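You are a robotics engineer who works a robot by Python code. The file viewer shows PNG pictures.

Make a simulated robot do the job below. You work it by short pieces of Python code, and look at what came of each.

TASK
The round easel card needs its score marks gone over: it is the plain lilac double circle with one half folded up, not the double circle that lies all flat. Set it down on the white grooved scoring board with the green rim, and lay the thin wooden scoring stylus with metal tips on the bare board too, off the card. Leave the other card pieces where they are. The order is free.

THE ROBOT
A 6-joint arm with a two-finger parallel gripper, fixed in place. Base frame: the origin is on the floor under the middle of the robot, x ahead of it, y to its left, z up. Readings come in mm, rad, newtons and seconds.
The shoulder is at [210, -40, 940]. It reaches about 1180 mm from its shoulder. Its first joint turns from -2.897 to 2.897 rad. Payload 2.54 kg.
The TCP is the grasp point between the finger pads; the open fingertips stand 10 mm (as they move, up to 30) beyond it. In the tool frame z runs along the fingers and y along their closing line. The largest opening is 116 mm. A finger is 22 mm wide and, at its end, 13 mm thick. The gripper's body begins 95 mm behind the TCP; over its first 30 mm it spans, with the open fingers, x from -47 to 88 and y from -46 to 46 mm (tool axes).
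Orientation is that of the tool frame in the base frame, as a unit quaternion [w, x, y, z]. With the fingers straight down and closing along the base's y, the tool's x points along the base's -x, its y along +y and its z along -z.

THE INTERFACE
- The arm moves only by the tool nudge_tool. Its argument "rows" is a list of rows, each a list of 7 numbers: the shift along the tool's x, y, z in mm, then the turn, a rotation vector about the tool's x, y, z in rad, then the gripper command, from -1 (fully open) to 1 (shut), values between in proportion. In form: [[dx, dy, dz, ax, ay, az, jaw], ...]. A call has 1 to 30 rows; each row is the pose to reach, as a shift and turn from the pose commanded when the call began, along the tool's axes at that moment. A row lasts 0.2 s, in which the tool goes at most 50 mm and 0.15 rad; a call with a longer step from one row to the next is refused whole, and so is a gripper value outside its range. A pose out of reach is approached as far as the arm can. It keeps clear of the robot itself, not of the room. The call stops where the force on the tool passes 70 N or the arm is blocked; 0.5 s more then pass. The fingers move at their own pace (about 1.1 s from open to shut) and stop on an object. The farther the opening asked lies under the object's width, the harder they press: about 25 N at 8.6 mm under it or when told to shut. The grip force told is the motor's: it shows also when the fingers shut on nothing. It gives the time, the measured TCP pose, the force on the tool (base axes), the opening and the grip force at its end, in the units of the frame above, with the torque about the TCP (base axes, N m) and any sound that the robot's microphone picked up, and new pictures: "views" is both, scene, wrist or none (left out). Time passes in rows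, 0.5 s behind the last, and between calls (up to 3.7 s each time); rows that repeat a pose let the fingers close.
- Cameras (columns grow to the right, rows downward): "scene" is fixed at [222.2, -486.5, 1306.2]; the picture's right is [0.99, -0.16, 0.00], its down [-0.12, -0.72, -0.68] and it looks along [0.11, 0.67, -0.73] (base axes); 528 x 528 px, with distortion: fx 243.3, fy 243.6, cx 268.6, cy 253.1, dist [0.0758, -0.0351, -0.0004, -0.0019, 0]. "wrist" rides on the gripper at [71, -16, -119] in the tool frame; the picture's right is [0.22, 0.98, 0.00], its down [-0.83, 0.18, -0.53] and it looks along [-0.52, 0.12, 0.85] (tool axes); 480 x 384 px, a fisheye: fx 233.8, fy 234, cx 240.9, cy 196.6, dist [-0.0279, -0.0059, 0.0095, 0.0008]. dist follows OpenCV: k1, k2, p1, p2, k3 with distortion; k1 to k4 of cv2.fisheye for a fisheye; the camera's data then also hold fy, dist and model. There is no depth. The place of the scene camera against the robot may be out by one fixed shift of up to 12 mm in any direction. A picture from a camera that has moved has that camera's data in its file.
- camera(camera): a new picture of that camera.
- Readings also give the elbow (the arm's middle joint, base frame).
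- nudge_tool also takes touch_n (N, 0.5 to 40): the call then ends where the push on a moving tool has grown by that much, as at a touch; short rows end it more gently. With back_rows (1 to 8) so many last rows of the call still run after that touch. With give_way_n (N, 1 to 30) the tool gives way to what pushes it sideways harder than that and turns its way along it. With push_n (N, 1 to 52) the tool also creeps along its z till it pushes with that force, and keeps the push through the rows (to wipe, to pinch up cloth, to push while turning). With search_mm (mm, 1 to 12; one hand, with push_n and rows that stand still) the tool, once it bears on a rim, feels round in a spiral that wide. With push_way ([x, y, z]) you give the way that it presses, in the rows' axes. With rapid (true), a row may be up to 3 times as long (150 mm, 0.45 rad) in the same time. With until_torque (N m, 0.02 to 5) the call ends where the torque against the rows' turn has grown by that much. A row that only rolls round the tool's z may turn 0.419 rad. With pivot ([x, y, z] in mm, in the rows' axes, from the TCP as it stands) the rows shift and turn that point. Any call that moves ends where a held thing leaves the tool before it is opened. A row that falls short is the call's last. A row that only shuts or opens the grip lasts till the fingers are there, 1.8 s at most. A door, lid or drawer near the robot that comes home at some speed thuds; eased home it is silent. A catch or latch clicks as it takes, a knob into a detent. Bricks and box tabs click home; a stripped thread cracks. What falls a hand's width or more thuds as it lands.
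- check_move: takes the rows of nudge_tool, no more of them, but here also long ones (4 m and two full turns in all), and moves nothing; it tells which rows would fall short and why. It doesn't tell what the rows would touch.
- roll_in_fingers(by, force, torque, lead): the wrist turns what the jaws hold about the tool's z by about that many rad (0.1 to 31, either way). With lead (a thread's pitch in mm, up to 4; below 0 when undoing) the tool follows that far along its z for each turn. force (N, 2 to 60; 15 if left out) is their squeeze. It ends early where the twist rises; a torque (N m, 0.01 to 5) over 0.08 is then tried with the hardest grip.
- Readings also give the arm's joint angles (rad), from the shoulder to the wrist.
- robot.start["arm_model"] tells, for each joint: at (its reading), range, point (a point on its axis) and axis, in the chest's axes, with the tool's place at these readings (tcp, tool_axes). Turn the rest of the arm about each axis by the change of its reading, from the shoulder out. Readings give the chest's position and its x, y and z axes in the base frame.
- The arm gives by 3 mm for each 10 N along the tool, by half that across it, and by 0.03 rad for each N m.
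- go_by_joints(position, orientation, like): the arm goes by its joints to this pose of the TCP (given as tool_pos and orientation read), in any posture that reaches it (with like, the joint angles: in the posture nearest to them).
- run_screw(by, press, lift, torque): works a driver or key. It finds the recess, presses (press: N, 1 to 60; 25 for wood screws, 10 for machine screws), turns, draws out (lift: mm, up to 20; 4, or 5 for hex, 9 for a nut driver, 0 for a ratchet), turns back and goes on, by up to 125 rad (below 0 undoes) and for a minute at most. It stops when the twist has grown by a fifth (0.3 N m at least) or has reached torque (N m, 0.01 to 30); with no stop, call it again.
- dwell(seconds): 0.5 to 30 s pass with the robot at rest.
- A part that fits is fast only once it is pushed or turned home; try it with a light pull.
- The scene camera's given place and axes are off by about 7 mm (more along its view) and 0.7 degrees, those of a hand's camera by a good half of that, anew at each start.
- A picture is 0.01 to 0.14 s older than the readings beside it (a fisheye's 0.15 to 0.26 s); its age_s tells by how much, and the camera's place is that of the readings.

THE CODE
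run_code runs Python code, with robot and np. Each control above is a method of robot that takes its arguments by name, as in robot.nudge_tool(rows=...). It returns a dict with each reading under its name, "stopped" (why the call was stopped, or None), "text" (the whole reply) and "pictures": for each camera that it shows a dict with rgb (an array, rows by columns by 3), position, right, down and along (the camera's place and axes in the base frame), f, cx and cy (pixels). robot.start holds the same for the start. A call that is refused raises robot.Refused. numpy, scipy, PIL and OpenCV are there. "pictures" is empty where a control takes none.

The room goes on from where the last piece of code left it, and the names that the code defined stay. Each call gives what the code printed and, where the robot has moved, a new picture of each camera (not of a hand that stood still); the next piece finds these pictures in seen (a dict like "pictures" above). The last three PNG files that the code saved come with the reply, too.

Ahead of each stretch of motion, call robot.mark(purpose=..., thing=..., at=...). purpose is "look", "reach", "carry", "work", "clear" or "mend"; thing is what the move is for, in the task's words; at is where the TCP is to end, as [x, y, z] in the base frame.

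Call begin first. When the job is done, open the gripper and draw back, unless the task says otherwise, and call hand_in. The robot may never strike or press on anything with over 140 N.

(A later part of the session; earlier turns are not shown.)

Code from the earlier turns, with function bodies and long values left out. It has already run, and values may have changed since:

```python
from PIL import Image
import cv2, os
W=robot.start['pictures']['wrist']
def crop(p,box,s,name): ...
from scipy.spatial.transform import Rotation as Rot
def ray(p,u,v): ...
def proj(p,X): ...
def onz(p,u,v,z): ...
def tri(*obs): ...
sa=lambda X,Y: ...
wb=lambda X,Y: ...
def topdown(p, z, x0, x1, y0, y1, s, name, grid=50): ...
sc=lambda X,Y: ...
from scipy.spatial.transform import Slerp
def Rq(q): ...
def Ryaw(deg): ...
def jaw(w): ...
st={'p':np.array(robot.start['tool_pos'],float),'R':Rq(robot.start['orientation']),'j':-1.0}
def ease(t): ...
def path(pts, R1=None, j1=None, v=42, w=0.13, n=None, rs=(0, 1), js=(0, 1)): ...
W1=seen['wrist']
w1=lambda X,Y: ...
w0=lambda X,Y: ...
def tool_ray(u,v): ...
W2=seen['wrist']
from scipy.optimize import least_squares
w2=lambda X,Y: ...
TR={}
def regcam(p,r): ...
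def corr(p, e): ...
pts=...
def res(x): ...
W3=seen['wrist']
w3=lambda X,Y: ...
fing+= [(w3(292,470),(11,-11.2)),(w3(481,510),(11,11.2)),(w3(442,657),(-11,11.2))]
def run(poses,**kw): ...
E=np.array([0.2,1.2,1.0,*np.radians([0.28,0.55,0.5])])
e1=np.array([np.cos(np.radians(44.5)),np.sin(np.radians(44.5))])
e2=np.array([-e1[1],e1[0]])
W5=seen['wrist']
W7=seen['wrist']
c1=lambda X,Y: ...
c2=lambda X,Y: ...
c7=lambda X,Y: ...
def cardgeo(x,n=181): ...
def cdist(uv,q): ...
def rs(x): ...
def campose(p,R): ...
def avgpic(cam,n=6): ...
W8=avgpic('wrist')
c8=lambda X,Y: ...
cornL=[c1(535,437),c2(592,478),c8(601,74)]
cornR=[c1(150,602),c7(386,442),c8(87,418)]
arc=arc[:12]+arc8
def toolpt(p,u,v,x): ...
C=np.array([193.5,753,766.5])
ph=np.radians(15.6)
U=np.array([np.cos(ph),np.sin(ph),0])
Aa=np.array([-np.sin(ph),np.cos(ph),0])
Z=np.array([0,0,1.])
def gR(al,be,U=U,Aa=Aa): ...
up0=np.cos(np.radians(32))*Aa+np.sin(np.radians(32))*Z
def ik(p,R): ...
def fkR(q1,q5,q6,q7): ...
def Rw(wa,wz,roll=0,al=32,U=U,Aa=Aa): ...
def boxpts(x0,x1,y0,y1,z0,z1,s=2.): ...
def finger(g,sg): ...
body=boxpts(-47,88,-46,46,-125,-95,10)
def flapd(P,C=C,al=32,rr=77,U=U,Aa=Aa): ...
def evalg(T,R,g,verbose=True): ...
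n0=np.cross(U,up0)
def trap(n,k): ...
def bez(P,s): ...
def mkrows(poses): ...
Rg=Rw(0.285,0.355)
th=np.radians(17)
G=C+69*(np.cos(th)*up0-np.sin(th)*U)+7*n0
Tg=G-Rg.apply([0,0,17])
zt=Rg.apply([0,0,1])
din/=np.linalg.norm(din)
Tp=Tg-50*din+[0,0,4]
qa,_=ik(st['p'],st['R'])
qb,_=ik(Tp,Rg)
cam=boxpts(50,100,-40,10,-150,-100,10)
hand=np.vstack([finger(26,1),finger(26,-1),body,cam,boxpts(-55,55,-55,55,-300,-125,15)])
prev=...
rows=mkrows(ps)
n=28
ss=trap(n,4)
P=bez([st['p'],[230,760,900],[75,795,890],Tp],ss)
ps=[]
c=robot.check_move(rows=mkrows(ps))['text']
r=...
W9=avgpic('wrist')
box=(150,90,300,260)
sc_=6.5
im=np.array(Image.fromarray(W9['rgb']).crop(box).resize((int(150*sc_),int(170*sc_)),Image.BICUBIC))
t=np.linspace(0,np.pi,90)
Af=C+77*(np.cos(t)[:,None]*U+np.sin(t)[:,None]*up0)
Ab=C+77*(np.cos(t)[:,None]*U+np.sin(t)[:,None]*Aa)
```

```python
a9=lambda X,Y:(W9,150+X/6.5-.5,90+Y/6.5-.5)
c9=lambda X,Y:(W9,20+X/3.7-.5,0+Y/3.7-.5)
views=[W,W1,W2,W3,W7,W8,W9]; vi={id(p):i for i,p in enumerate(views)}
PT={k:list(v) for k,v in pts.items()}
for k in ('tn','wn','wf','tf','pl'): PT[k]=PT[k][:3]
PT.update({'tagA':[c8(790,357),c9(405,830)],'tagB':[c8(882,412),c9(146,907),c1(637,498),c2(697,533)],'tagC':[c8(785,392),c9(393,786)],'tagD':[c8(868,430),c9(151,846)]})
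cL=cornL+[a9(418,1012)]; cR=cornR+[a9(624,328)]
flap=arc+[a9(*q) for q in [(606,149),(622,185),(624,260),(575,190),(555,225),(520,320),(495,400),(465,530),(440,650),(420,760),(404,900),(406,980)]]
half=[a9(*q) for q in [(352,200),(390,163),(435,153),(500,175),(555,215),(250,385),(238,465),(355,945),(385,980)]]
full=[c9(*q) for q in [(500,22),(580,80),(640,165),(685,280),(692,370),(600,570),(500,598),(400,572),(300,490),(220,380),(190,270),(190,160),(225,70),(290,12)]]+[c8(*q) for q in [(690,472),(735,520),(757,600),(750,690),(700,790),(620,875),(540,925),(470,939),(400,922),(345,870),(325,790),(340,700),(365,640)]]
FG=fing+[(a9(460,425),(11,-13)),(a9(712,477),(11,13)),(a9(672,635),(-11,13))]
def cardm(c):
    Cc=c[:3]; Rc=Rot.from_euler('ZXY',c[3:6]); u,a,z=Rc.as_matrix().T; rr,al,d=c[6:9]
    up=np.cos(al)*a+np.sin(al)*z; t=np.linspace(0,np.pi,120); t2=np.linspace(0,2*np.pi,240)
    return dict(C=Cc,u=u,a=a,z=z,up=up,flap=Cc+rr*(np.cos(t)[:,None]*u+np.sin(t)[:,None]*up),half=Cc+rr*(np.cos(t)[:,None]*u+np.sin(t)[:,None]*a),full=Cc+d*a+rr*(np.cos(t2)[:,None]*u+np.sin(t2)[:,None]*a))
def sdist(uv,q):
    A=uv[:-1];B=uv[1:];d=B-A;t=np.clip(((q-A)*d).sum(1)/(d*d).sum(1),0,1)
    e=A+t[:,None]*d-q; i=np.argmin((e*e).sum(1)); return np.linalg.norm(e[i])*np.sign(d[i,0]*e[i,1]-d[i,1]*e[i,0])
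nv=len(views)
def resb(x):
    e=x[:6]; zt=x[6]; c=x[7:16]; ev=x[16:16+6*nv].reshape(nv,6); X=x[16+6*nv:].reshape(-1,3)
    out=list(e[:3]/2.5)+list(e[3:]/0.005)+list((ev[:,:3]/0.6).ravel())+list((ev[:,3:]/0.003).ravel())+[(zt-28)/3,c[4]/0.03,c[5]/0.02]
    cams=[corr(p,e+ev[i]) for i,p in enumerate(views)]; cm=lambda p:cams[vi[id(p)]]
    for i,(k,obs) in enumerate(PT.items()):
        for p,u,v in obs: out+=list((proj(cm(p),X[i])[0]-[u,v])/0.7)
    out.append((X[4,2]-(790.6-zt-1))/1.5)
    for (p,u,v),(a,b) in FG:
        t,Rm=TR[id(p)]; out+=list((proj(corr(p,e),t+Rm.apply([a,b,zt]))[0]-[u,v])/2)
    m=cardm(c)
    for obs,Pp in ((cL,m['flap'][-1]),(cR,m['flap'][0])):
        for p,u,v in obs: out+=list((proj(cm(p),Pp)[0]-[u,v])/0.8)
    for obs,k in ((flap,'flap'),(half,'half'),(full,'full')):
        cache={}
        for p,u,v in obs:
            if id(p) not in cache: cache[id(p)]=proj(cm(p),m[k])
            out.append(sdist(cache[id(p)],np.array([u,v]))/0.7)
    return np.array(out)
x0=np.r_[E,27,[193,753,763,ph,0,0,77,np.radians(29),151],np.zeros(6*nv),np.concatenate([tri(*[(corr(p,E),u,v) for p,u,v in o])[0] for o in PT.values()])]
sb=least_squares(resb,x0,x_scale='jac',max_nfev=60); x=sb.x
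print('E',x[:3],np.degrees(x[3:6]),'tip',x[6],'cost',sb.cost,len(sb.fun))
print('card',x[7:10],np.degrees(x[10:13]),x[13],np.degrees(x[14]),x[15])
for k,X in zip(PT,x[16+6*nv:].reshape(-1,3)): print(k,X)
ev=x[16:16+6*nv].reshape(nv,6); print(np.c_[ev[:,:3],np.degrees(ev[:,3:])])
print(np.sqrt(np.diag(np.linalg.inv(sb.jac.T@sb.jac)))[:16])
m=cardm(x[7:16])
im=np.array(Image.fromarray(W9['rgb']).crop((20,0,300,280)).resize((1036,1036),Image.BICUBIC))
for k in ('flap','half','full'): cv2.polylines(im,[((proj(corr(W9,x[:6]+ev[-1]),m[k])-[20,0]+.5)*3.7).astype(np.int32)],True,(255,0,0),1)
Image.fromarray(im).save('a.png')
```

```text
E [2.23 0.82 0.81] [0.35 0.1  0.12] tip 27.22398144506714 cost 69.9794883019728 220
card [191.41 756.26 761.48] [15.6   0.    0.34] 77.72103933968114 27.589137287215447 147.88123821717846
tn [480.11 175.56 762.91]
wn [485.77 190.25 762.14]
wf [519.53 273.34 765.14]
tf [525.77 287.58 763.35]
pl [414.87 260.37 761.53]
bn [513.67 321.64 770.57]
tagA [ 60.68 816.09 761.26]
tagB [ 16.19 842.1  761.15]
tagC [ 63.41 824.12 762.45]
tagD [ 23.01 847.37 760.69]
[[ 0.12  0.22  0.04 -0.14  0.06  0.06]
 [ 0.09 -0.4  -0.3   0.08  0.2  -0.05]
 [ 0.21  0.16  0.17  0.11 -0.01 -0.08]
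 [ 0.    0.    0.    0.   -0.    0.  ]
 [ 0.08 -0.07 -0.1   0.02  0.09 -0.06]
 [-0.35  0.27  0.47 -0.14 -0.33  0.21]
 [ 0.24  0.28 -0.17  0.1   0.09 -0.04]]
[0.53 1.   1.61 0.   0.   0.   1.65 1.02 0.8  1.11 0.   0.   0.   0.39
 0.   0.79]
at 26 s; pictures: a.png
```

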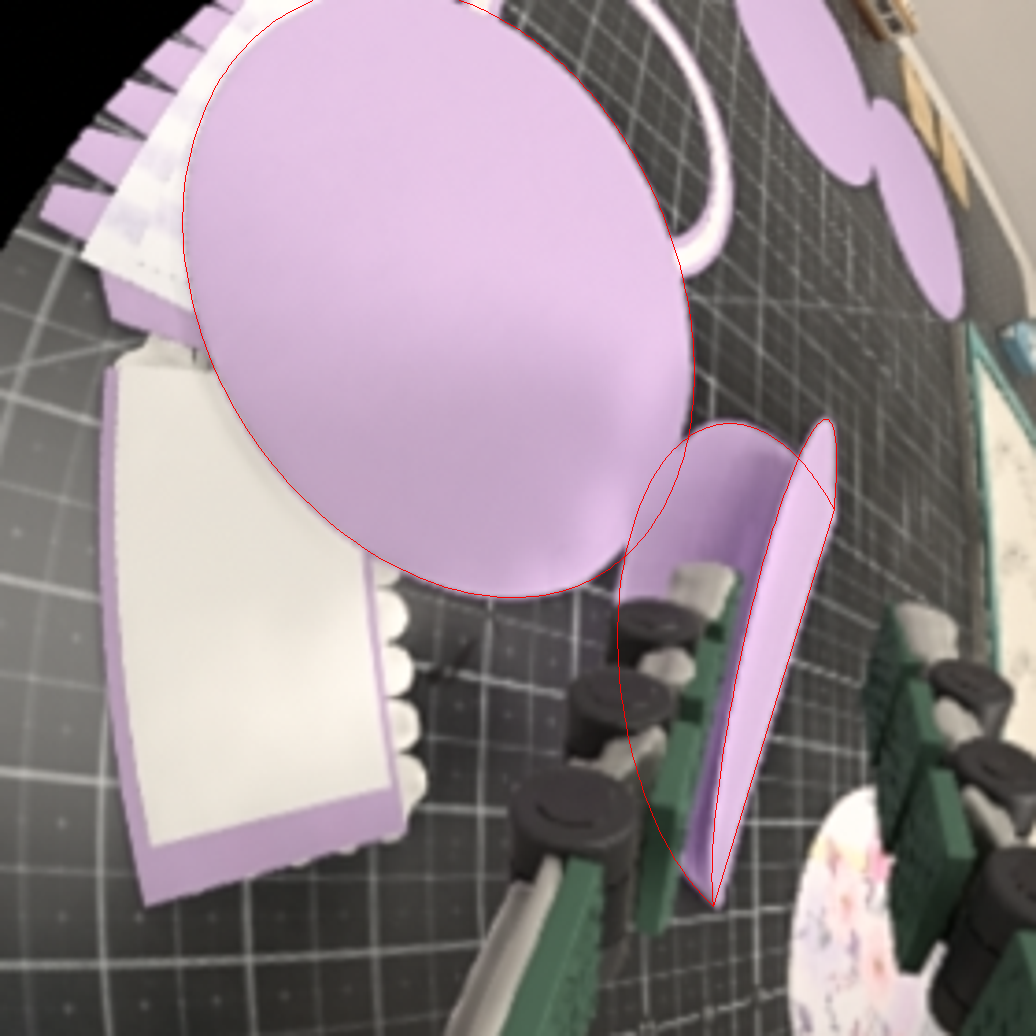

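```python
E=x[:6].copy(); XB=x.copy(); CM=cardm(x[7:16])
for (p,u,v),(a,b) in FG[-3:]:
    t,Rm=TR[id(p)]; print((proj(corr(p,E),t+Rm.apply([a,b,x[6]]))[0]-[u,v]))
C=CM['C'];U=CM['u'];Aa=CM['a'];up0=CM['up'];n0=np.cross(U,up0);zb=CM['z'];RR=77.7
TIP=28
def flapd(P):
    d=P-C; xx,y,h=d@U,d@up0,d@n0; out=np.maximum(np.hypot(xx,y)-RR,0); return np.hypot(out,h)
FC={}
def ev2(T,R,g=26):
    if g not in FC: FC[g]=(finger(g,-1),finger(g,1))
    Fl=T+R.apply(FC[g][0]);Fu=T+R.apply(FC[g][1]);B=T+R.apply(body)
    pad=T+R.apply(np.array([[xx,0,z] for xx in np.arange(-10.5,11,1) for z in np.arange(0.5,26,1)]))-C
    area=(np.hypot(pad@U,pad@up0)<RR).sum(); q,D=ik(T,R)
    return dict(lo_base=((Fl-C)@zb).min()-0.5,lo_flap=flapd(Fl).min(),up_flap=flapd(Fu).min(),body=B[:,2].min()-762,area=area,mis=np.degrees(np.arccos(abs(R.apply([0,1,0])@n0))),q6=q[4],D=D)
fmt=lambda o:{k:round(float(v),2) for k,v in o.items()}
print(st['R'].apply([0,1,0]))
for wa,wz in [(0.285,0.355),(0.31,0.33),(0.32,0.35)]:
  R=Rw(wa,wz,0,27.6,U,Aa)
  print('turn',np.degrees((st['R'].inv()*R).as_rotvec()))
  for th in (5,12,20):
    for rad in (70,75):
        G=C+rad*(np.cos(np.radians(th))*up0-np.sin(np.radians(th))*U)+5.5*n0; T=G-R.apply([0,0,17])
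        print(wa,wz,th,rad,T,fmt(ev2(T,R)))
```

```text
[5.6  1.13]
[4.18 0.6 ]
[2.63 3.33]
[ 0.29 -0.52  0.8 ]
turn [ 0.27 -0.14 -4.  ]
0.285 0.355 5 70 [153.97 812.35 804.81] {'lo_base': 6.43, 'lo_flap': 3.04, 'up_flap': 16.25, 'body': 18.97, 'area': 440.0, 'mis': 10.52, 'q6': 1.9, 'D': 807.56}
0.285 0.355 5 75 [152.37 816.48 807.12] {'lo_base': 8.74, 'lo_flap': 4.17, 'up_flap': 16.25, 'body': 21.28, 'area': 289.0, 'mis': 10.52, 'q6': 1.9, 'D': 811.85}
0.285 0.355 12 70 [146.12 808.99 804.28] {'lo_base': 5.85, 'lo_flap': 3.62, 'up_flap': 16.25, 'body': 18.43, 'area': 430.0, 'mis': 10.52, 'q6': 1.91, 'D': 806.91}
0.285 0.355 12 75 [143.97 812.89 806.55] {'lo_base': 8.11, 'lo_flap': 4.74, 'up_flap': 16.25, 'body': 20.7, 'area': 274.0, 'mis': 10.52, 'q6': 1.91, 'D': 811.16}
0.285 0.355 20 70 [137.72 804.17 803.09] {'lo_base': 4.6, 'lo_flap': 4.22, 'up_flap': 16.25, 'body': 17.24, 'area': 413.0, 'mis': 10.52, 'q6': 1.92, 'D': 805.18}
0.285 0.355 20 75 [134.96 807.72 805.27] {'lo_base': 6.78, 'lo_flap': 5.31, 'up_flap': 16.25, 'body': 19.43, 'area': 266.0, 'mis': 10.52, 'q6': 1.92, 'D': 809.32}
turn [-1.71 -0.59 -3.92]
0.31 0.33 5 70 [153.83 812.75 804.39] {'lo_base': 6.44, 'lo_flap': 3.9, 'up_flap': 16.69, 'body': 15.74, 'area': 439.0, 'mis': 8.56, 'q6': 1.93, 'D': 814.52}
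0.31 0.33 5 75 [152.24 816.89 806.7 ] {'lo_base': 8.75, 'lo_flap': 4.82, 'up_flap': 16.69, 'body': 18.05, 'area': 288.0, 'mis': 8.56, 'q6': 1.93, 'D': 818.8}
0.31 0.33 12 70 [145.99 809.4  803.85] {'lo_base': 5.85, 'lo_flap': 4.37, 'up_flap': 16.69, 'body': 15.2, 'area': 427.0, 'mis': 8.56, 'q6': 1.94, 'D': 813.88}
0.31 0.33 12 75 [143.83 813.3  806.12] {'lo_base': 8.12, 'lo_flap': 5.29, 'up_flap': 16.69, 'body': 17.47, 'area': 273.0, 'mis': 8.56, 'q6': 1.94, 'D': 818.11}
0.31 0.33 20 70 [137.58 804.57 802.66] {'lo_base': 4.61, 'lo_flap': 4.86, 'up_flap': 16.69, 'body': 14.01, 'area': 412.0, 'mis': 8.56, 'q6': 1.95, 'D': 812.16}
0.31 0.33 20 75 [134.83 808.13 804.85] {'lo_base': 6.78, 'lo_flap': 5.75, 'up_flap': 16.69, 'body': 16.2, 'area': 265.0, 'mis': 8.56, 'q6': 1.95, 'D': 816.28}
turn [-0.99 -1.82 -3.7 ]
0.32 0.35 5 70 [153.97 812.96 804.72] {'lo_base': 6.42, 'lo_flap': 3.6, 'up_flap': 16.52, 'body': 18.45, 'area': 439.0, 'mis': 9.32, 'q6': 1.94, 'D': 816.66}
0.32 0.35 5 75 [152.38 817.1  807.03] {'lo_base': 8.73, 'lo_flap': 4.6, 'up_flap': 16.52, 'body': 20.76, 'area': 286.0, 'mis': 9.32, 'q6': 1.94, 'D': 820.95}
0.32 0.35 12 70 [146.13 809.61 804.19] {'lo_base': 5.84, 'lo_flap': 4.16, 'up_flap': 16.52, 'body': 17.91, 'area': 429.0, 'mis': 9.32, 'q6': 1.94, 'D': 815.98}
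0.32 0.35 12 75 [143.97 813.51 806.46] {'lo_base': 8.1, 'lo_flap': 5.11, 'up_flap': 16.52, 'body': 20.19, 'area': 274.0, 'mis': 9.32, 'q6': 1.95, 'D': 820.23}
0.32 0.35 20 70 [137.72 804.79 803.  ] {'lo_base': 4.59, 'lo_flap': 4.7, 'up_flap': 16.52, 'body': 16.72, 'area': 409.0, 'mis': 9.32, 'q6': 1.95, 'D': 814.22}
0.32 0.35 20 75 [134.96 808.34 805.19] {'lo_base': 6.77, 'lo_flap': 5.61, 'up_flap': 16.52, 'body': 18.91, 'area': 264.0, 'mis': 9.32, 'q6': 1.96, 'D': 818.35}
at 26 s; pictures: none, as the robot has not moved
```

```python
rr_=robot.camera(camera='wrist'); print(rr_['text']); print(rr_.keys())
def toolfromcam(p):
    t,Rm=TR[id(W1)]; M0=np.stack([W1['right'],W1['down'],W1['along']],1); M=np.stack([p['right'],p['down'],p['along']],1)
    D=Rot.from_matrix(M@M0.T); return p['position']+D.apply(t-W1['position']),D*Rm
for p in (W2,W3,W7,W8,W9,r['pictures'].get('wrist',seen['wrist']),rr_['pictures']['wrist']):
    t,Rm=toolfromcam(p); print(t,TR.get(id(p),(None,))[0],np.degrees((st['R'].inv()*Rm).as_rotvec()))
print(st['p'])
for (p,u,v),(a,b) in FG:
    t,Rm=toolfromcam(p); print((proj(corr(p,E),t+Rm.apply([a,b,x[6]]))[0]-[u,v]))
```

```text
taken
dict_keys(['stopped', 'text', 'taken', 'pictures'])
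[508.47 234.8  810.23] [508.3 235.3 808.9] [-41.4  -88.42 140.71]
[503.73 234.13 793.61] [504.  234.6 792.6] [-41.69 -88.36 140.64]
[558.05 437.   858.16] [557.2 437.4 859.4] [  57.94   76.98 -139.48]
[344.37 735.51 893.62] [343.9 736.1 893.6] [  52.96   85.59 -147.11]
[ 94.39 809.84 823.32] [ 97.1 806.  825.6] [-0.33  0.11  0.15]
[ 94.39 809.84 823.32] None [-0.33  0.11  0.15]
[ 94.39 809.84 823.32] None [-0.33  0.11  0.15]
[ 95.81 804.14 828.96]
[-1.24 -0.95]
[-2.08 -1.14]
[-1.8  -0.11]
[-0.91 -0.79]
[-1.46 -1.69]
[-2.2   0.07]
[-0.55 -0.9 ]
[-2.07 -1.65]
[-2.38 -0.66]
[-0.89 -1.33]
[-1.56 -1.77]
[-2.95  1.57]
at 26 s; pictures: none, as the robot has not moved
```

```python
Mof=lambda p:np.stack([p['right'],p['down'],p['along']],1).astype(float)
RD={k:v for k,v in TR.items()}
Rtc=Rot.concatenate([RD[id(p)][1].inv()*Rot.from_matrix(Mof(p)) for p in (W,W1,W2,W3,W5,W7,W8,W9)]).mean()
print(Rtc.as_matrix().T)
def toolfromcam(p):
    Rm=Rot.from_matrix(Mof(p))*Rtc.inv(); return p['position']-Rm.apply([71,-16,-119]),Rm
for p in (W,W1,W2,W3,W5,W7,W8,W9):
    TR[id(p)]=toolfromcam(p); print(TR[id(p)][0]-RD[id(p)][0])
sb=least_squares(resb,XB,x_scale='jac',max_nfev=60); x=sb.x
print('E',x[:3],np.degrees(x[3:6]),'tip',x[6],'cost',sb.cost,len(sb.fun))
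print('card',x[7:10],np.degrees(x[10:13]),x[13],np.degrees(x[14]),x[15])
for k,X in zip(PT,x[16+6*nv:].reshape(-1,3)): print(k,X)
ev=x[16:16+6*nv].reshape(nv,6); print(np.c_[ev[:,:3],np.degrees(ev[:,3:])])
for (p,u,v),(a,b) in FG:
    t,Rm=TR[id(p)]; print((proj(corr(p,x[:6]),t+Rm.apply([a,b,x[6]]))[0]-[u,v]),end=' ')
print(TR[id(W9)][0])
```

```text
[[ 0.21  0.98 -0.  ]
 [-0.83  0.18 -0.53]
 [-0.52  0.11  0.84]]
[-0.66  2.4  -1.09]
[-1.52  1.74 -1.45]
[-1.34  1.26 -0.1 ]
[-1.77  1.29 -0.43]
[-1.72  1.9  -2.91]
[ 0.18  1.81 -2.68]
[-0.59  1.46 -1.43]
[-1.01  1.81 -1.64]
E [2.78 1.19 0.87] [0.36 0.13 0.1 ] tip 27.16487509827798 cost 58.114917467670224 220
card [191.12 756.19 762.23] [15.64 -0.02  0.34] 77.55596418100433 27.59561036488268 147.556361762573
tn [479.62 176.03 763.51]
wn [485.27 190.69 762.76]
wf [518.98 273.75 765.5 ]
tf [525.22 288.01 763.67]
pl [414.36 260.89 761.71]
bn [513.13 322.07 770.87]
tagA [ 60.59 815.81 762.  ]
tagB [ 16.19 841.73 761.89]
tagC [ 63.31 823.83 763.19]
tagD [ 22.99 846.99 761.43]
[[ 0.11  0.16  0.03 -0.1   0.06  0.05]
 [ 0.06 -0.37 -0.3   0.06  0.19 -0.04]
 [ 0.19  0.2   0.17  0.09 -0.02 -0.06]
 [ 0.    0.    0.    0.    0.   -0.  ]
 [ 0.09 -0.07 -0.12  0.02  0.11 -0.07]
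 [-0.37  0.19  0.44 -0.11 -0.32  0.19]
 [ 0.19  0.22 -0.18  0.12  0.07 -0.04]]
[ 0.75 -0.19] [-0.72 -0.42] [-0.47  0.26] [ 1.05 -0.03] [-0.04 -0.96] [-0.82  0.45] [ 1.36 -0.14] [-0.58 -0.92] [-0.94 -0.28] [ 1.04 -0.57] [-0.12 -1.03] [-1.55  1.95] [ 96.09 807.81 823.96]
at 26 s; pictures: none, as the robot has not moved
```

```python
E=x[:6].copy(); XB=x.copy(); CM=cardm(x[7:16])
C=CM['C'];U=CM['u'];Aa=CM['a'];up0=CM['up'];n0=np.cross(U,up0);zb=CM['z'];RR=77.5
Tnow,Rnow=TR[id(W9)]; off=st['p']-Tnow; print(off)
Rg=Rw(0.295,0.335,0,27.6,U,Aa); th=np.radians(10)
G=C+71.5*(np.cos(th)*up0-np.sin(th)*U)+5.0*n0; Tg=G-Rg.apply([0,0,17]); print(Tg,fmt(ev2(Tg,Rg)))
zt=Rg.apply([0,0,1]); din=zt-(zt@n0)*n0; din/=np.linalg.norm(din)
n=8; ss=trap(n,2.5); P=bez([Tnow,Tg-38*din,Tg-25*din,Tg],ss)
sl=Slerp([0,1],Rot.concatenate([st['R'],Rg]))
ps=[]
for s_,p in zip(ss,P):
    R=sl(min(1,s_*1.8)); ps.append((p+off,R,jaw(26))); print(p,fmt(ev2(p,R)))
print(robot.check_move(rows=mkrows(ps))['text'])
```

```text
[-0.28 -3.67  5.  ]
[147.2  811.5  805.11] {'lo_base': 6.32, 'lo_flap': 4.7, 'up_flap': 16.04, 'body': 16.96, 'area': 387.0, 'mis': 9.22, 'q6': 1.92, 'D': 811.54}
[ 98.66 809.18 822.  ] {'lo_base': 22.86, 'lo_flap': 16.46, 'up_flap': 27.17, 'body': 34.25, 'area': 0.0, 'mis': 10.79, 'q6': 1.96, 'D': 823.17}
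[104.18 811.46 818.35] {'lo_base': 19.25, 'lo_flap': 12.65, 'up_flap': 22.59, 'body': 30.48, 'area': 0.0, 'mis': 10.29, 'q6': 1.96, 'D': 823.97}
[111.82 813.25 814.48] {'lo_base': 15.45, 'lo_flap': 9.13, 'up_flap': 18.55, 'body': 26.47, 'area': 0.0, 'mis': 9.76, 'q6': 1.95, 'D': 823.75}
[120.02 813.8  811.49] {'lo_base': 12.54, 'lo_flap': 8.28, 'up_flap': 17.01, 'body': 23.37, 'area': 1.0, 'mis': 9.34, 'q6': 1.95, 'D': 822.19}
[128.46 813.47 809.18] {'lo_base': 10.29, 'lo_flap': 7.58, 'up_flap': 16.34, 'body': 21.02, 'area': 55.0, 'mis': 9.22, 'q6': 1.94, 'D': 819.34}
[136.97 812.68 807.25] {'lo_base': 8.4, 'lo_flap': 6.38, 'up_flap': 16.08, 'body': 19.09, 'area': 179.0, 'mis': 9.22, 'q6': 1.93, 'D': 815.86}
[143.79 811.9  805.81] {'lo_base': 7.0, 'lo_flap': 5.27, 'up_flap': 16.04, 'body': 17.66, 'area': 317.0, 'mis': 9.22, 'q6': 1.92, 'D': 812.98}
[147.2  811.5  805.11] {'lo_base': 6.32, 'lo_flap': 4.7, 'up_flap': 16.04, 'body': 16.96, 'area': 387.0, 'mis': 9.22, 'q6': 1.92, 'D': 811.54}
every row is in reach
at 26 s; pictures: scene, wrist
```

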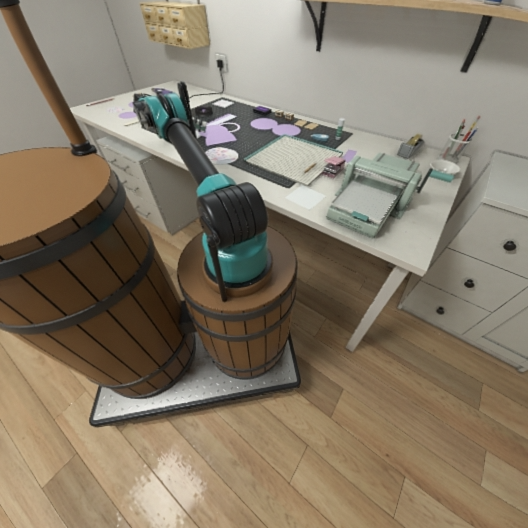

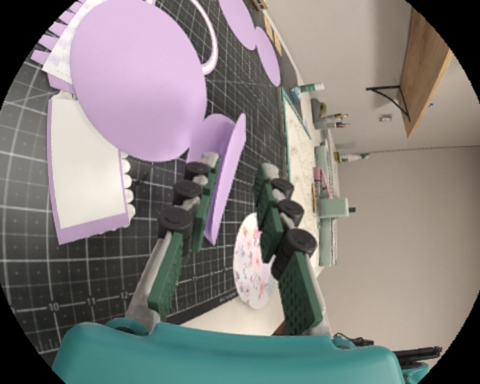

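```python
robot.mark(purpose='reach',thing='round easel card',at=[float(v) for v in Tg])
r=run(ps,touch_n=3)
```

```text
time: 29.0
tool_pos: [147.4, 809.0, 806.6]
orientation: [0.313, 0.707, 0.409, 0.484]
ft_force: [0.6, -0.4, 0.1]
torque: [0.0, 0.0, 0.01]
finger_gap: 26.0
gripper_force: 0.0
joint angles: [-1.899, 1.37, 0.0, 1.925, -1.208, 1.925, -2.536]
elbow: [70.4, 374.8, 1027.8]
joints allow a turn about the tool's z of: [5.411, -0.349]
chest position: [209.1, 2.4, 939.3]
chest axes: [[1.0, 0.0, -0.0002], [0.0, 1.0, -0.0025], [0.0002, 0.0025, 1.0]]
at 29 s; pictures: scene, wrist
```

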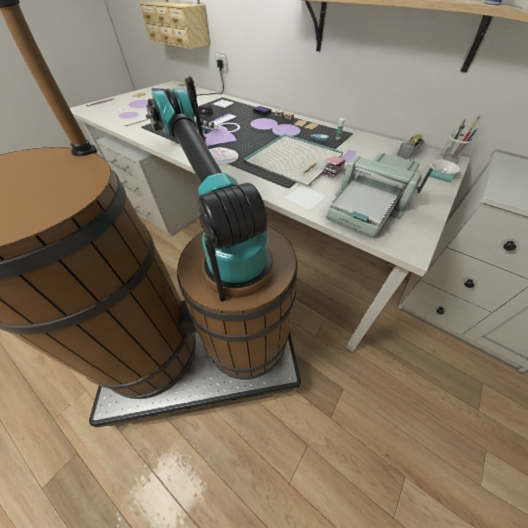

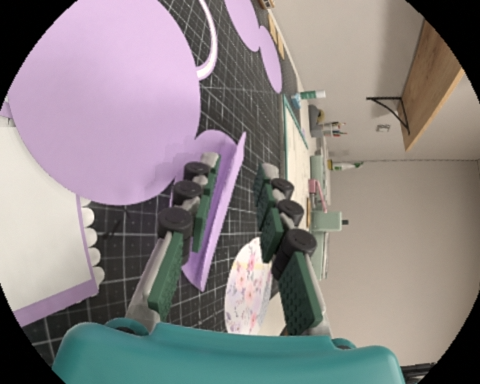

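```python
W10=avgpic('wrist',4); TR[id(W10)]=toolfromcam(W10); Tn,Rn=TR[id(W10)]; print(Tn,Tg,fmt(ev2(Tn,Rn)))
box=(150,110,300,300); sc_=6
im=np.array(Image.fromarray(W10['rgb']).crop(box).resize((150*sc_,190*sc_),Image.BICUBIC))
for k in ('flap','half','full'): cv2.polylines(im,[((proj(corr(W10,E+ev[-1]),CM[k])-box[:2]+.5)*sc_).astype(np.int32)],True,(255,0,0),1)
Image.fromarray(im).save('a.png')
# card after it lines up with the pads
def align(Tn,Rn):
    y=Rn.apply([0,1,0]); ax=np.cross(n0,y); Ra=Rot.from_rotvec(ax/np.linalg.norm(ax)*np.arcsin(np.linalg.norm(ax)))
    Gp=Tn+Rn.apply([0,0,17]); Gc=Gp-((Gp-C)@n0)*n0
    return {k:Gp+Ra.apply(CM[k]-Gc) for k in ('flap','half','full')}
al_=align(Tn,Rn)
for k in al_: print(k,al_[k][:,2].min(),al_[k][:,2].max(),al_[k][np.argmin(al_[k][:,2])])
```

```text
[146.58 807.86 806.4 ] [147.2  811.5  805.11] {'lo_base': 7.71, 'lo_flap': 2.08, 'up_flap': 18.85, 'body': 17.41, 'area': 439.0, 'mis': 8.8, 'q6': 1.93, 'D': 809.66}
flap 753.6624385130447 805.1319789266926 [263.29 781.57 753.66]
half 753.6624385130447 774.3397308429295 [263.29 781.57 753.66]
full 763.4795446738347 785.9609065288103 [217.52 876.57 763.48]
at 29 s; pictures: a.png
```

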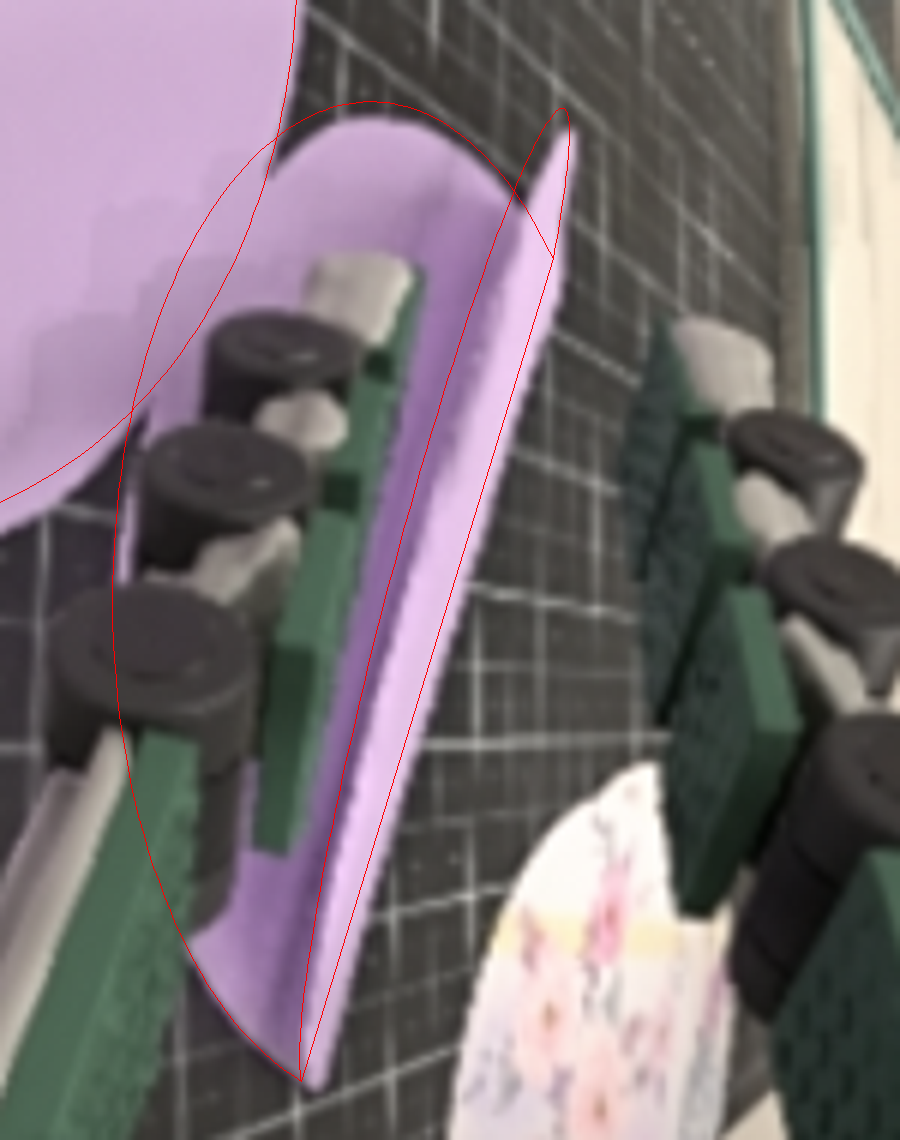

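```python
p0=st['p'].copy();R=st['R']
ps=[(p0,R,jaw(8))]+[(p0+[0,0,dz],R,1.0) for dz in (2,5,9,14,21,27,30)]
robot.mark(purpose='carry',thing='round easel card',at=[float(v) for v in p0+[0,0,30]])
r=run(ps)
```

```text
time: 31.7
tool_pos: [149.6, 809.9, 837.7]
orientation: [0.314, 0.707, 0.409, 0.484]
ft_force: [0.4, -0.9, -1.6]
torque: [0.0, 0.0, -0.02]
finger_gap: 3.0
gripper_force: 22.1
joint angles: [-1.899, 1.33, 0.0, 1.892, -1.206, 1.925, -2.538]
elbow: [69.9, 369.9, 1047.1]
joints allow a turn about the tool's z of: [5.411, -0.349]
chest position: [209.1, 2.4, 939.3]
chest axes: [[1.0, 0.0, -0.0002], [0.0, 1.0, -0.0025], [0.0002, 0.0025, 1.0]]
at 32 s; pictures: scene, wrist
```

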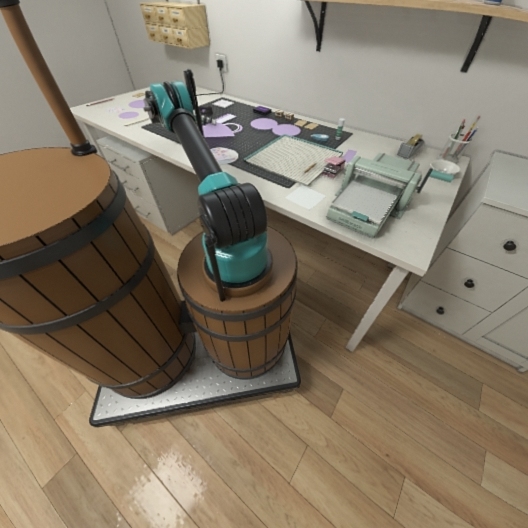

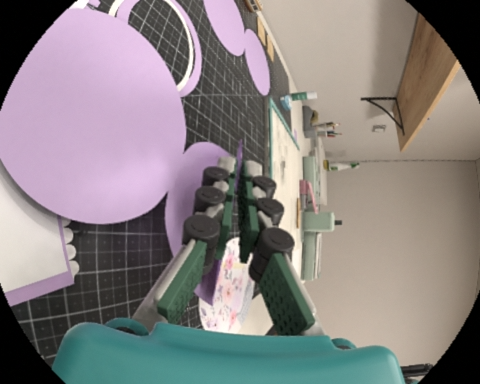

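```python
W11=avgpic('wrist',4); TR[id(W11)]=toolfromcam(W11); print(TR[id(W11)][0])
crop(W11,(0,0,300,320),3.5,'a.png')
S11=avgpic('scene',4); crop(S11,(170,90,270,170),10,'b.png')
```

```text
[146.43 809.82 837.6 ]
at 38 s; pictures: a.png, b.png
```

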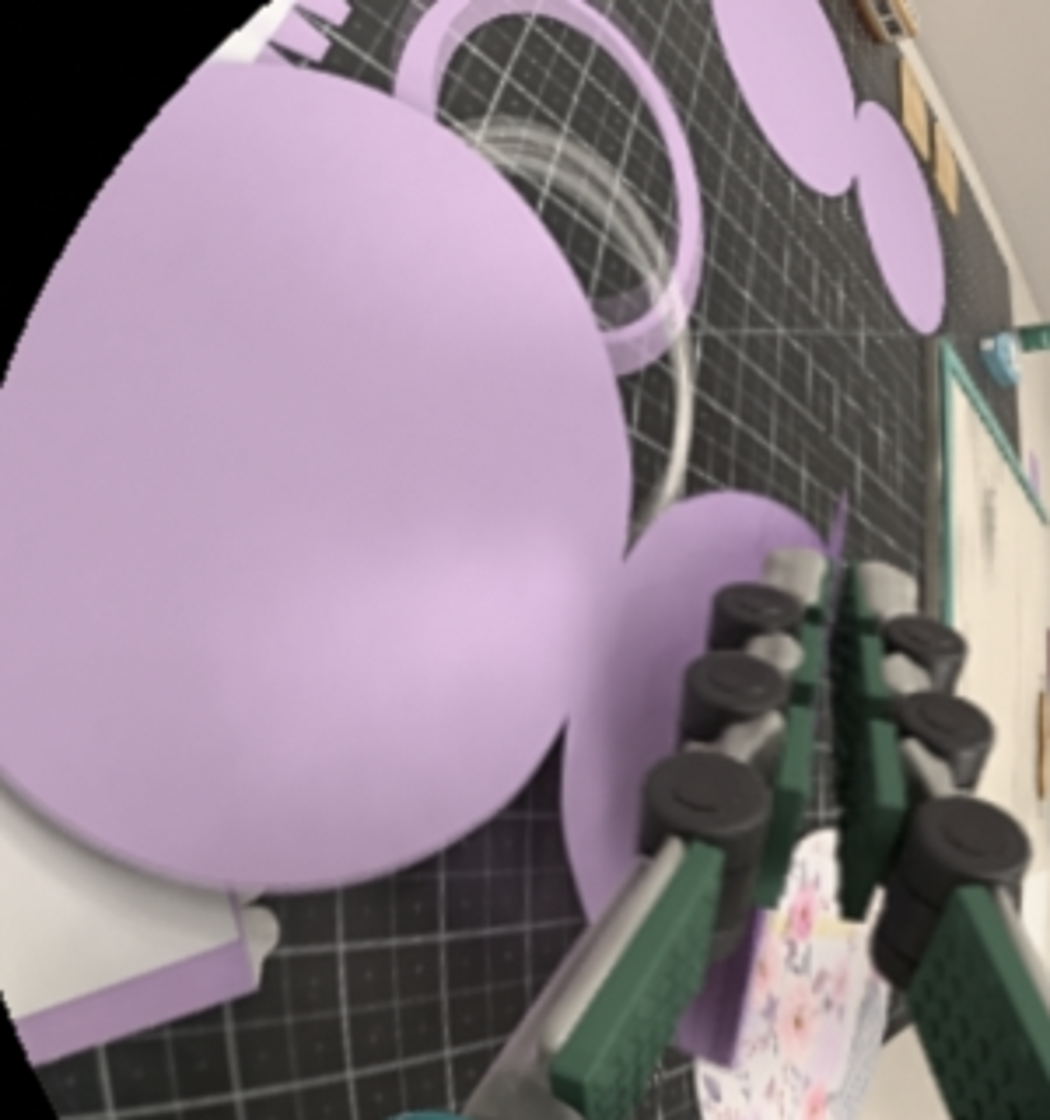

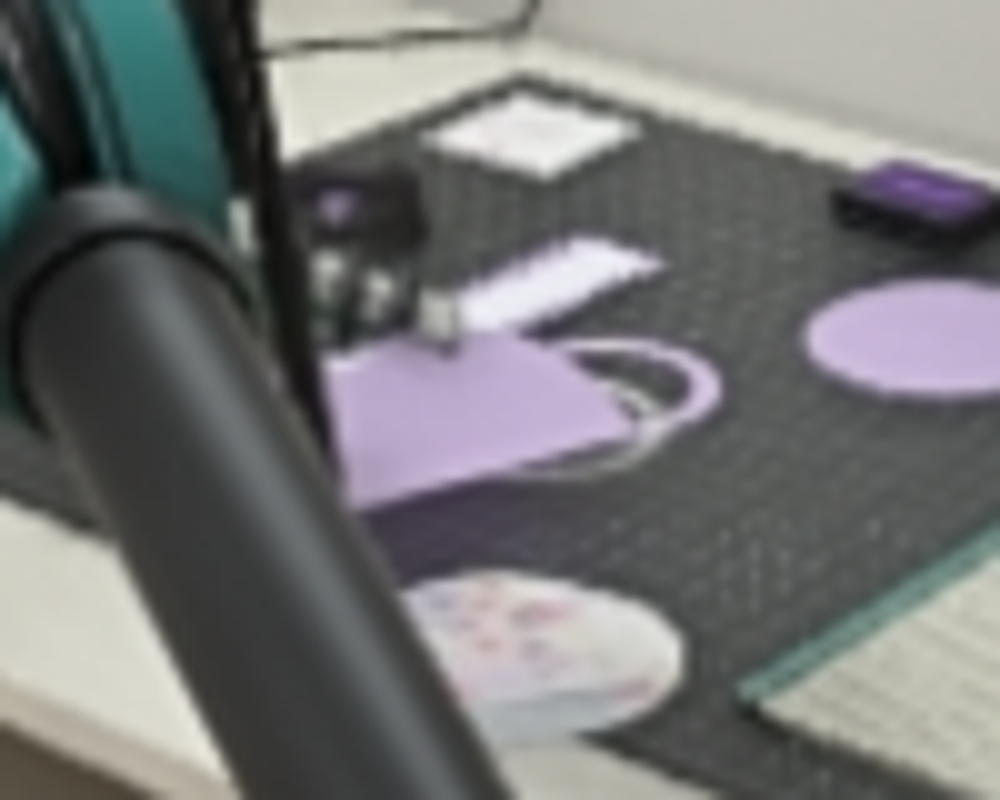

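```python
Wa=r['pictures'].get('wrist',seen['wrist'])
Wb=robot.camera(camera='wrist')['pictures']['wrist']; Sb=robot.camera(camera='scene')['pictures']['scene']; Wc=robot.camera(camera='wrist')['pictures']['wrist']
ims=[np.array(Image.fromarray(p['rgb']).crop((0,0,260,260)).resize((650,650),Image.BICUBIC)) for p in (W10,Wa,Wb,Wc)]
Image.fromarray(np.vstack([np.hstack(ims[:2]),np.hstack(ims[2:])])).save('a.png')
crop(Sb,(170,90,270,170),10,'b.png')
```

```text
at 42 s; pictures: a.png, b.png
```

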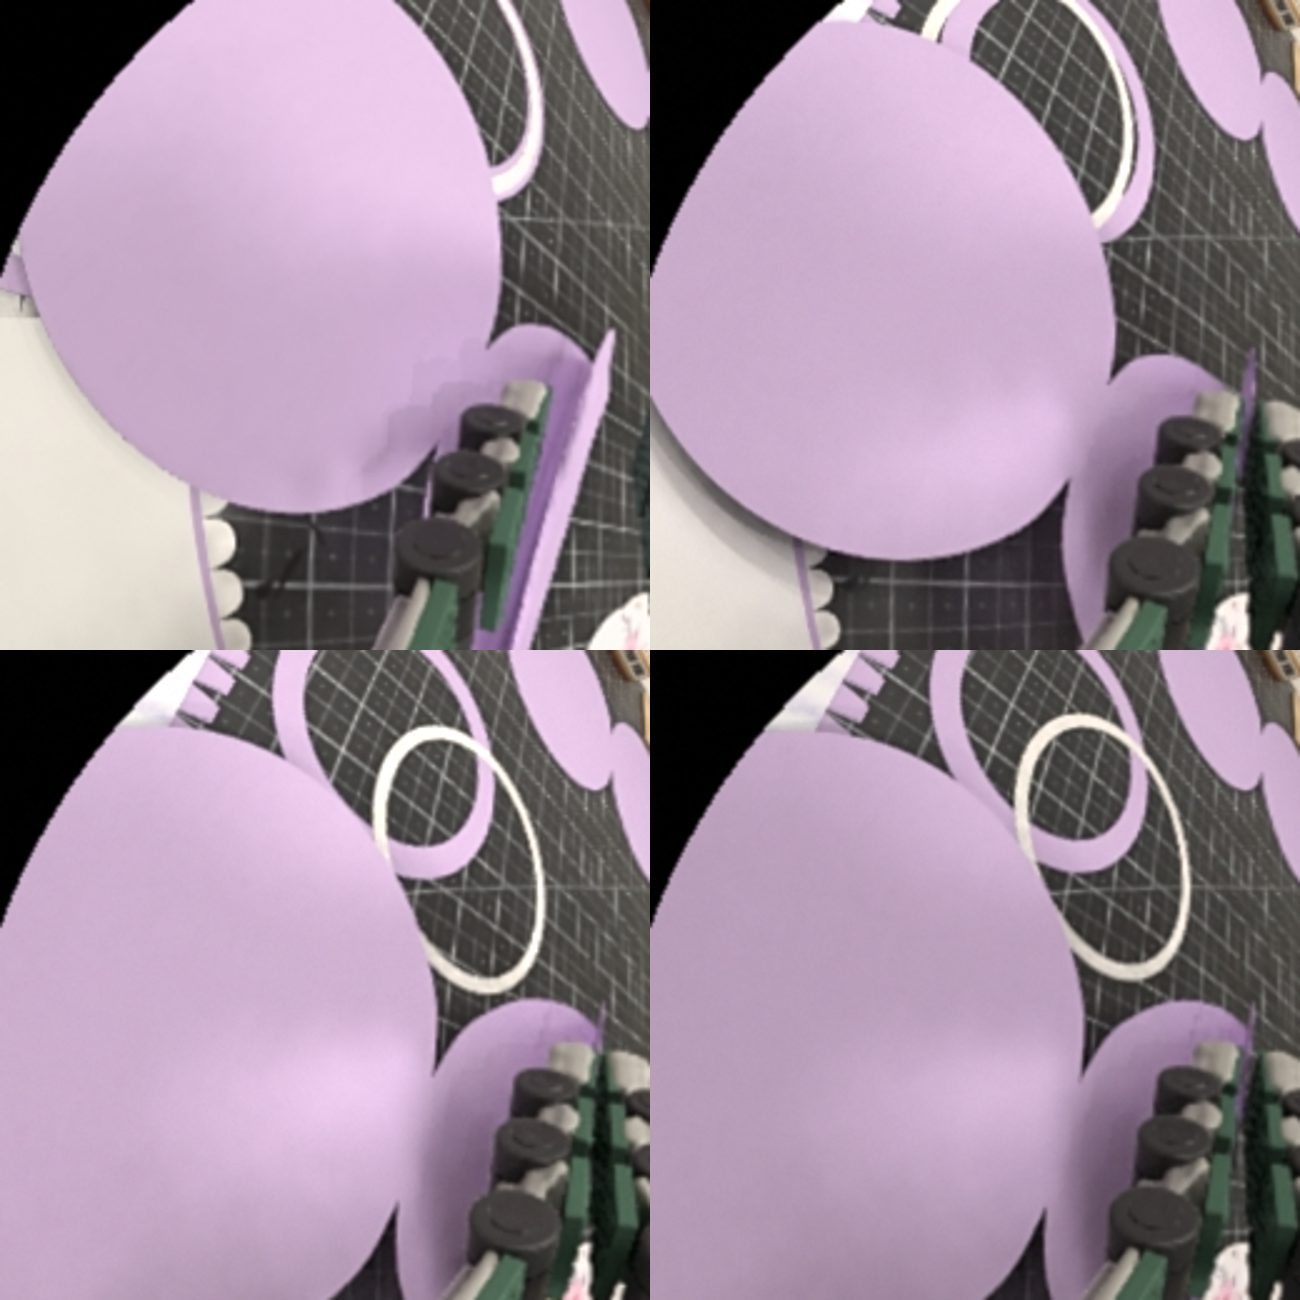

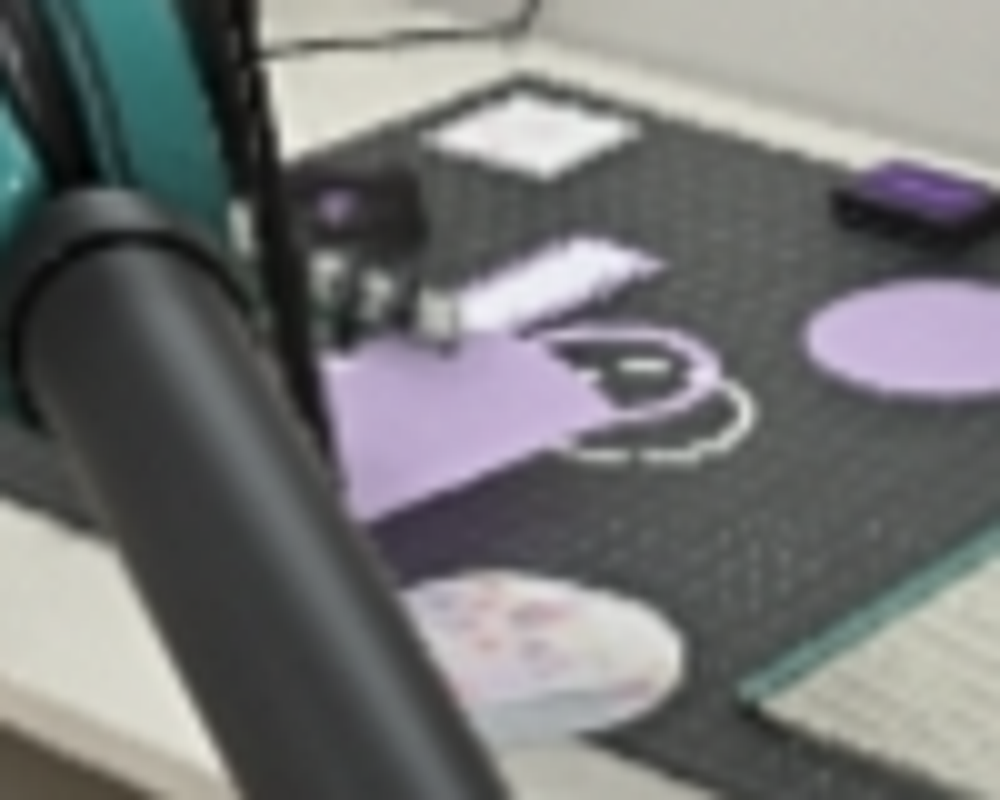

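```python
CL=cardm(np.r_[0,0,0,0,0,0,77.5,np.radians(27.6),147.6])   # card in its own frame
nL=np.cross(CL['u'],CL['up'])
def camtool():
    M=Rtc.as_matrix(); return corr(dict(W9,position=np.array([71,-16,-119.]),right=M[:,0],down=M[:,1],along=M[:,2]),E)
CT=camtool()
def inhand(xx): return xx[:3],Rot.from_rotvec(xx[3:6])
Rcard=Rot.from_matrix(np.stack([U,Aa,zb],1))
Tn_,Rn_=Tg,Rg
y=Rn_.apply([0,1,0]); ax=np.cross(n0,y); Ra=Rot.from_rotvec(ax/np.linalg.norm(ax)*np.arcsin(np.linalg.norm(ax)))
Gp=Tn_+Rn_.apply([0,0,17]); Gc=Gp-((Gp-C)@n0)*n0
H0=np.r_[Rn_.inv().apply(Gp+Ra.apply(C-Gc)-Tn_),(Rn_.inv()*Ra*Rcard).as_rotvec()]
def fit_hand(obs,H):
    def f(xx):
        t,Rc=inhand(xx); nn=Rc.apply(nL); out=[nn[0]/0.04,nn[2]/0.04,((np.array([0,0,17.])-t)@nn)/1.0]
        for k,qs in obs.items():
            uv=proj(CT,t+Rc.apply(CL[k])); out+=[sdist(uv,np.array(q,float))/0.8 for q in qs]
        return np.array(out)
    s=least_squares(f,H,x_scale=[1,1,1,.01,.01,.01],loss='soft_l1'); return s.x,s.cost
def autofit(p,H):
    im=p['rgb'].astype(np.float32); lil=(im[...,0]+im[...,2])/2-im[...,1]
    from scipy.ndimage import map_coordinates as mc
    for rad in (22,10,5):
        t,Rc=inhand(H); obs={}
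        for k in ('full','half'):
            uv=proj(CT,t+Rc.apply(CL[k])); cen=proj(CT,t+Rc.apply(CL[k].mean(0)))[0]; qs=[]
            for i in range(2,len(uv)-2,4):
                P_=CL[k][i]
                if k=='full' and np.hypot(P_[0],P_[1])<85: continue
                if k=='half' and np.hypot(P_[0],P_[1]-147.6)<85: continue
                q=uv[i]; d=uv[i+1]-uv[i-1]; nrm=np.array([d[1],-d[0]])/np.linalg.norm(d)
                if nrm@(q-cen)<0: nrm=-nrm
                if not(8<q[0]<470 and 8<q[1]<315) or np.hypot(q[0]-241,q[1]-196)>238 or (q[0]>183 and q[1]>150): continue
                ss_=np.arange(-rad,rad+.1,.5); pp=q+ss_[:,None]*nrm; v=mc(lil,[pp[:,1],pp[:,0]],order=1,mode='nearest')
                if v[0]<14: continue
                idx=np.where(v<(np.median(v[:4])+min(v.min(),6))/2)[0]
                if len(idx) and v.min()<10: qs.append(pp[idx[0]])
            obs[k]=qs
        H,c=fit_hand(obs,H)
    return H,c,sum(len(v) for v in obs.values())
def showfit(p,H,name):
    t,Rc=inhand(H); im=np.array(Image.fromarray(p['rgb']).resize((960,768),Image.BICUBIC))
    for k in ('flap','half','full'): cv2.polylines(im,[((proj(CT,t+Rc.apply(CL[k]))+.5)*2).astype(np.int32)],True,(255,0,0),1)
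    Image.fromarray(im).save(name)
def report(H,T,R):
    t,Rc=inhand(H); Rw_=R*Rc; allp=T+R.apply(t+Rc.apply(np.vstack([CL['full'],CL['half']])))
    g=Rc.inv().apply(np.array([0,0,17.])-t)
    print('card yaw/pitch/roll',Rw_.as_euler('ZXY',degrees=True),'C',T+R.apply(t),'z',allp[:,2].min(),allp[:,2].max(),'grasp u,up',g@CL['u'],g@CL['up'])
pc=lambda X,Y:(X/2.5-.5,Y/2.5-.5)
Hc,c=fit_hand({'full':[pc(*q) for q in [(125,80),(200,88),(250,102),(300,128),(350,172),(380,220),(410,275),(428,325),(434,375),(431,428),(396,555),(370,605),(335,645)]],'half':[pc(*q) for q in [(431,428),(450,395),(490,360),(535,350),(575,360),(396,555),(398,630)]]},H0)
Tn,Rn=toolfromcam(Wc); report(H0,Tn,Rn); report(Hc,Tn,Rn); print(c)
Hc,c,k=autofit(Wc,Hc); report(Hc,Tn,Rn); print(c,k); showfit(Wc,Hc,'a.png')
N=np.array([513.5,322.5])
def place_pose(H,yaw,c_e1,c_e2,ztop,clear=10):
    t,Rc=inhand(H); R=Rot.from_euler('z',yaw,degrees=True)*Rc.inv(); L=t+Rc.apply(np.vstack([CL['full'],CL['half']]))
    zt=R.apply([0,0,1]); axh=np.cross(Z,zt); axh/=np.linalg.norm(axh)
    for tilt in np.arange(0,20,.5):
        R2=Rot.from_rotvec(axh*np.radians(tilt))*R; low=R2.apply(L)[:,2].min()
        if R2.apply(body)[:,2].min()-low>=clear: break
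    xy=N+c_e1*e1+c_e2*e2; T=np.r_[xy-R2.apply(t)[:2],ztop-low]
    return T,R2,tilt
Tpl,Rpl,tilt=place_pose(Hc,42,170,76,773); print(Tpl,tilt,ik(Tpl,Rpl)); report(Hc,Tpl,Rpl)
off=np.array([0,-2.5,3.]); Th=Tpl+[0,0,35]+off; p0=st['p']
ps=path([p0+[0,0,50],p0+[20,-10,55],Th+[-30,20,45],Th+[0,0,40],Th],Rpl,1.0,v=45,rs=(0.15,0.9))
t,Rc=inhand(Hc); L=t+Rc.apply(np.vstack([CL['full'],CL['half']]))
lows=[round((p+R.apply(L))[:,2].min()) for p,R,j in ps]; print(len(ps),lows)
ck=robot.check_move(rows=mkrows(ps))['text']; print(ck)
if 'every row' in ck and c<60 and tilt<15 and min(lows)>772:
    robot.mark(purpose='carry',thing='round easel card',at=[float(v) for v in Tpl])
    r=run(ps,views='both')
    W12=r['pictures']['wrist']; H12,c,k=autofit(W12,Hc); print(c,k); report(H12,*toolfromcam(W12)); showfit(W12,H12,'b.png')
    crop(r['pictures']['scene'],(170,90,350,200),6,'c.png')
```

```text
card yaw/pitch/roll [18.89  4.47  7.12] C [190.72 754.24 792.26] z 782.6776455501317 815.0917182124366 grasp u,up -12.415844703185497 70.41375413372121
card yaw/pitch/roll [ 27.39 -15.4    2.53] C [169.2  754.76 812.6 ] z 752.5698719100404 815.9037585861373 grasp u,up 18.1003660565909 52.91039086168395
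28.31452611788327
card yaw/pitch/roll [ 27.53 -14.89   2.15] C [168.83 754.66 812.67] z 754.635589478244 815.4796066815248 grasp u,up 18.839275975447705 52.78777213567568
24.787183104540798 33
[551.78 535.94 811.17] 0.0 (array([-1.32,  0.69,  2.78, -1.08,  1.07, -2.66]), np.float64(424.7105224292212))
card yaw/pitch/roll [42.  0.  0.] C [581.48 495.86 773.  ] z 773.0 773.0 grasp u,up 18.839275975447705 52.78777213567568
18 [762, 775, 788, 797, 804, 810, 816, 822, 827, 832, 836, 838, 840, 839, 836, 827, 816, 811]
every row is in reach
at 47 s; pictures: scene, wrist, a.png
```

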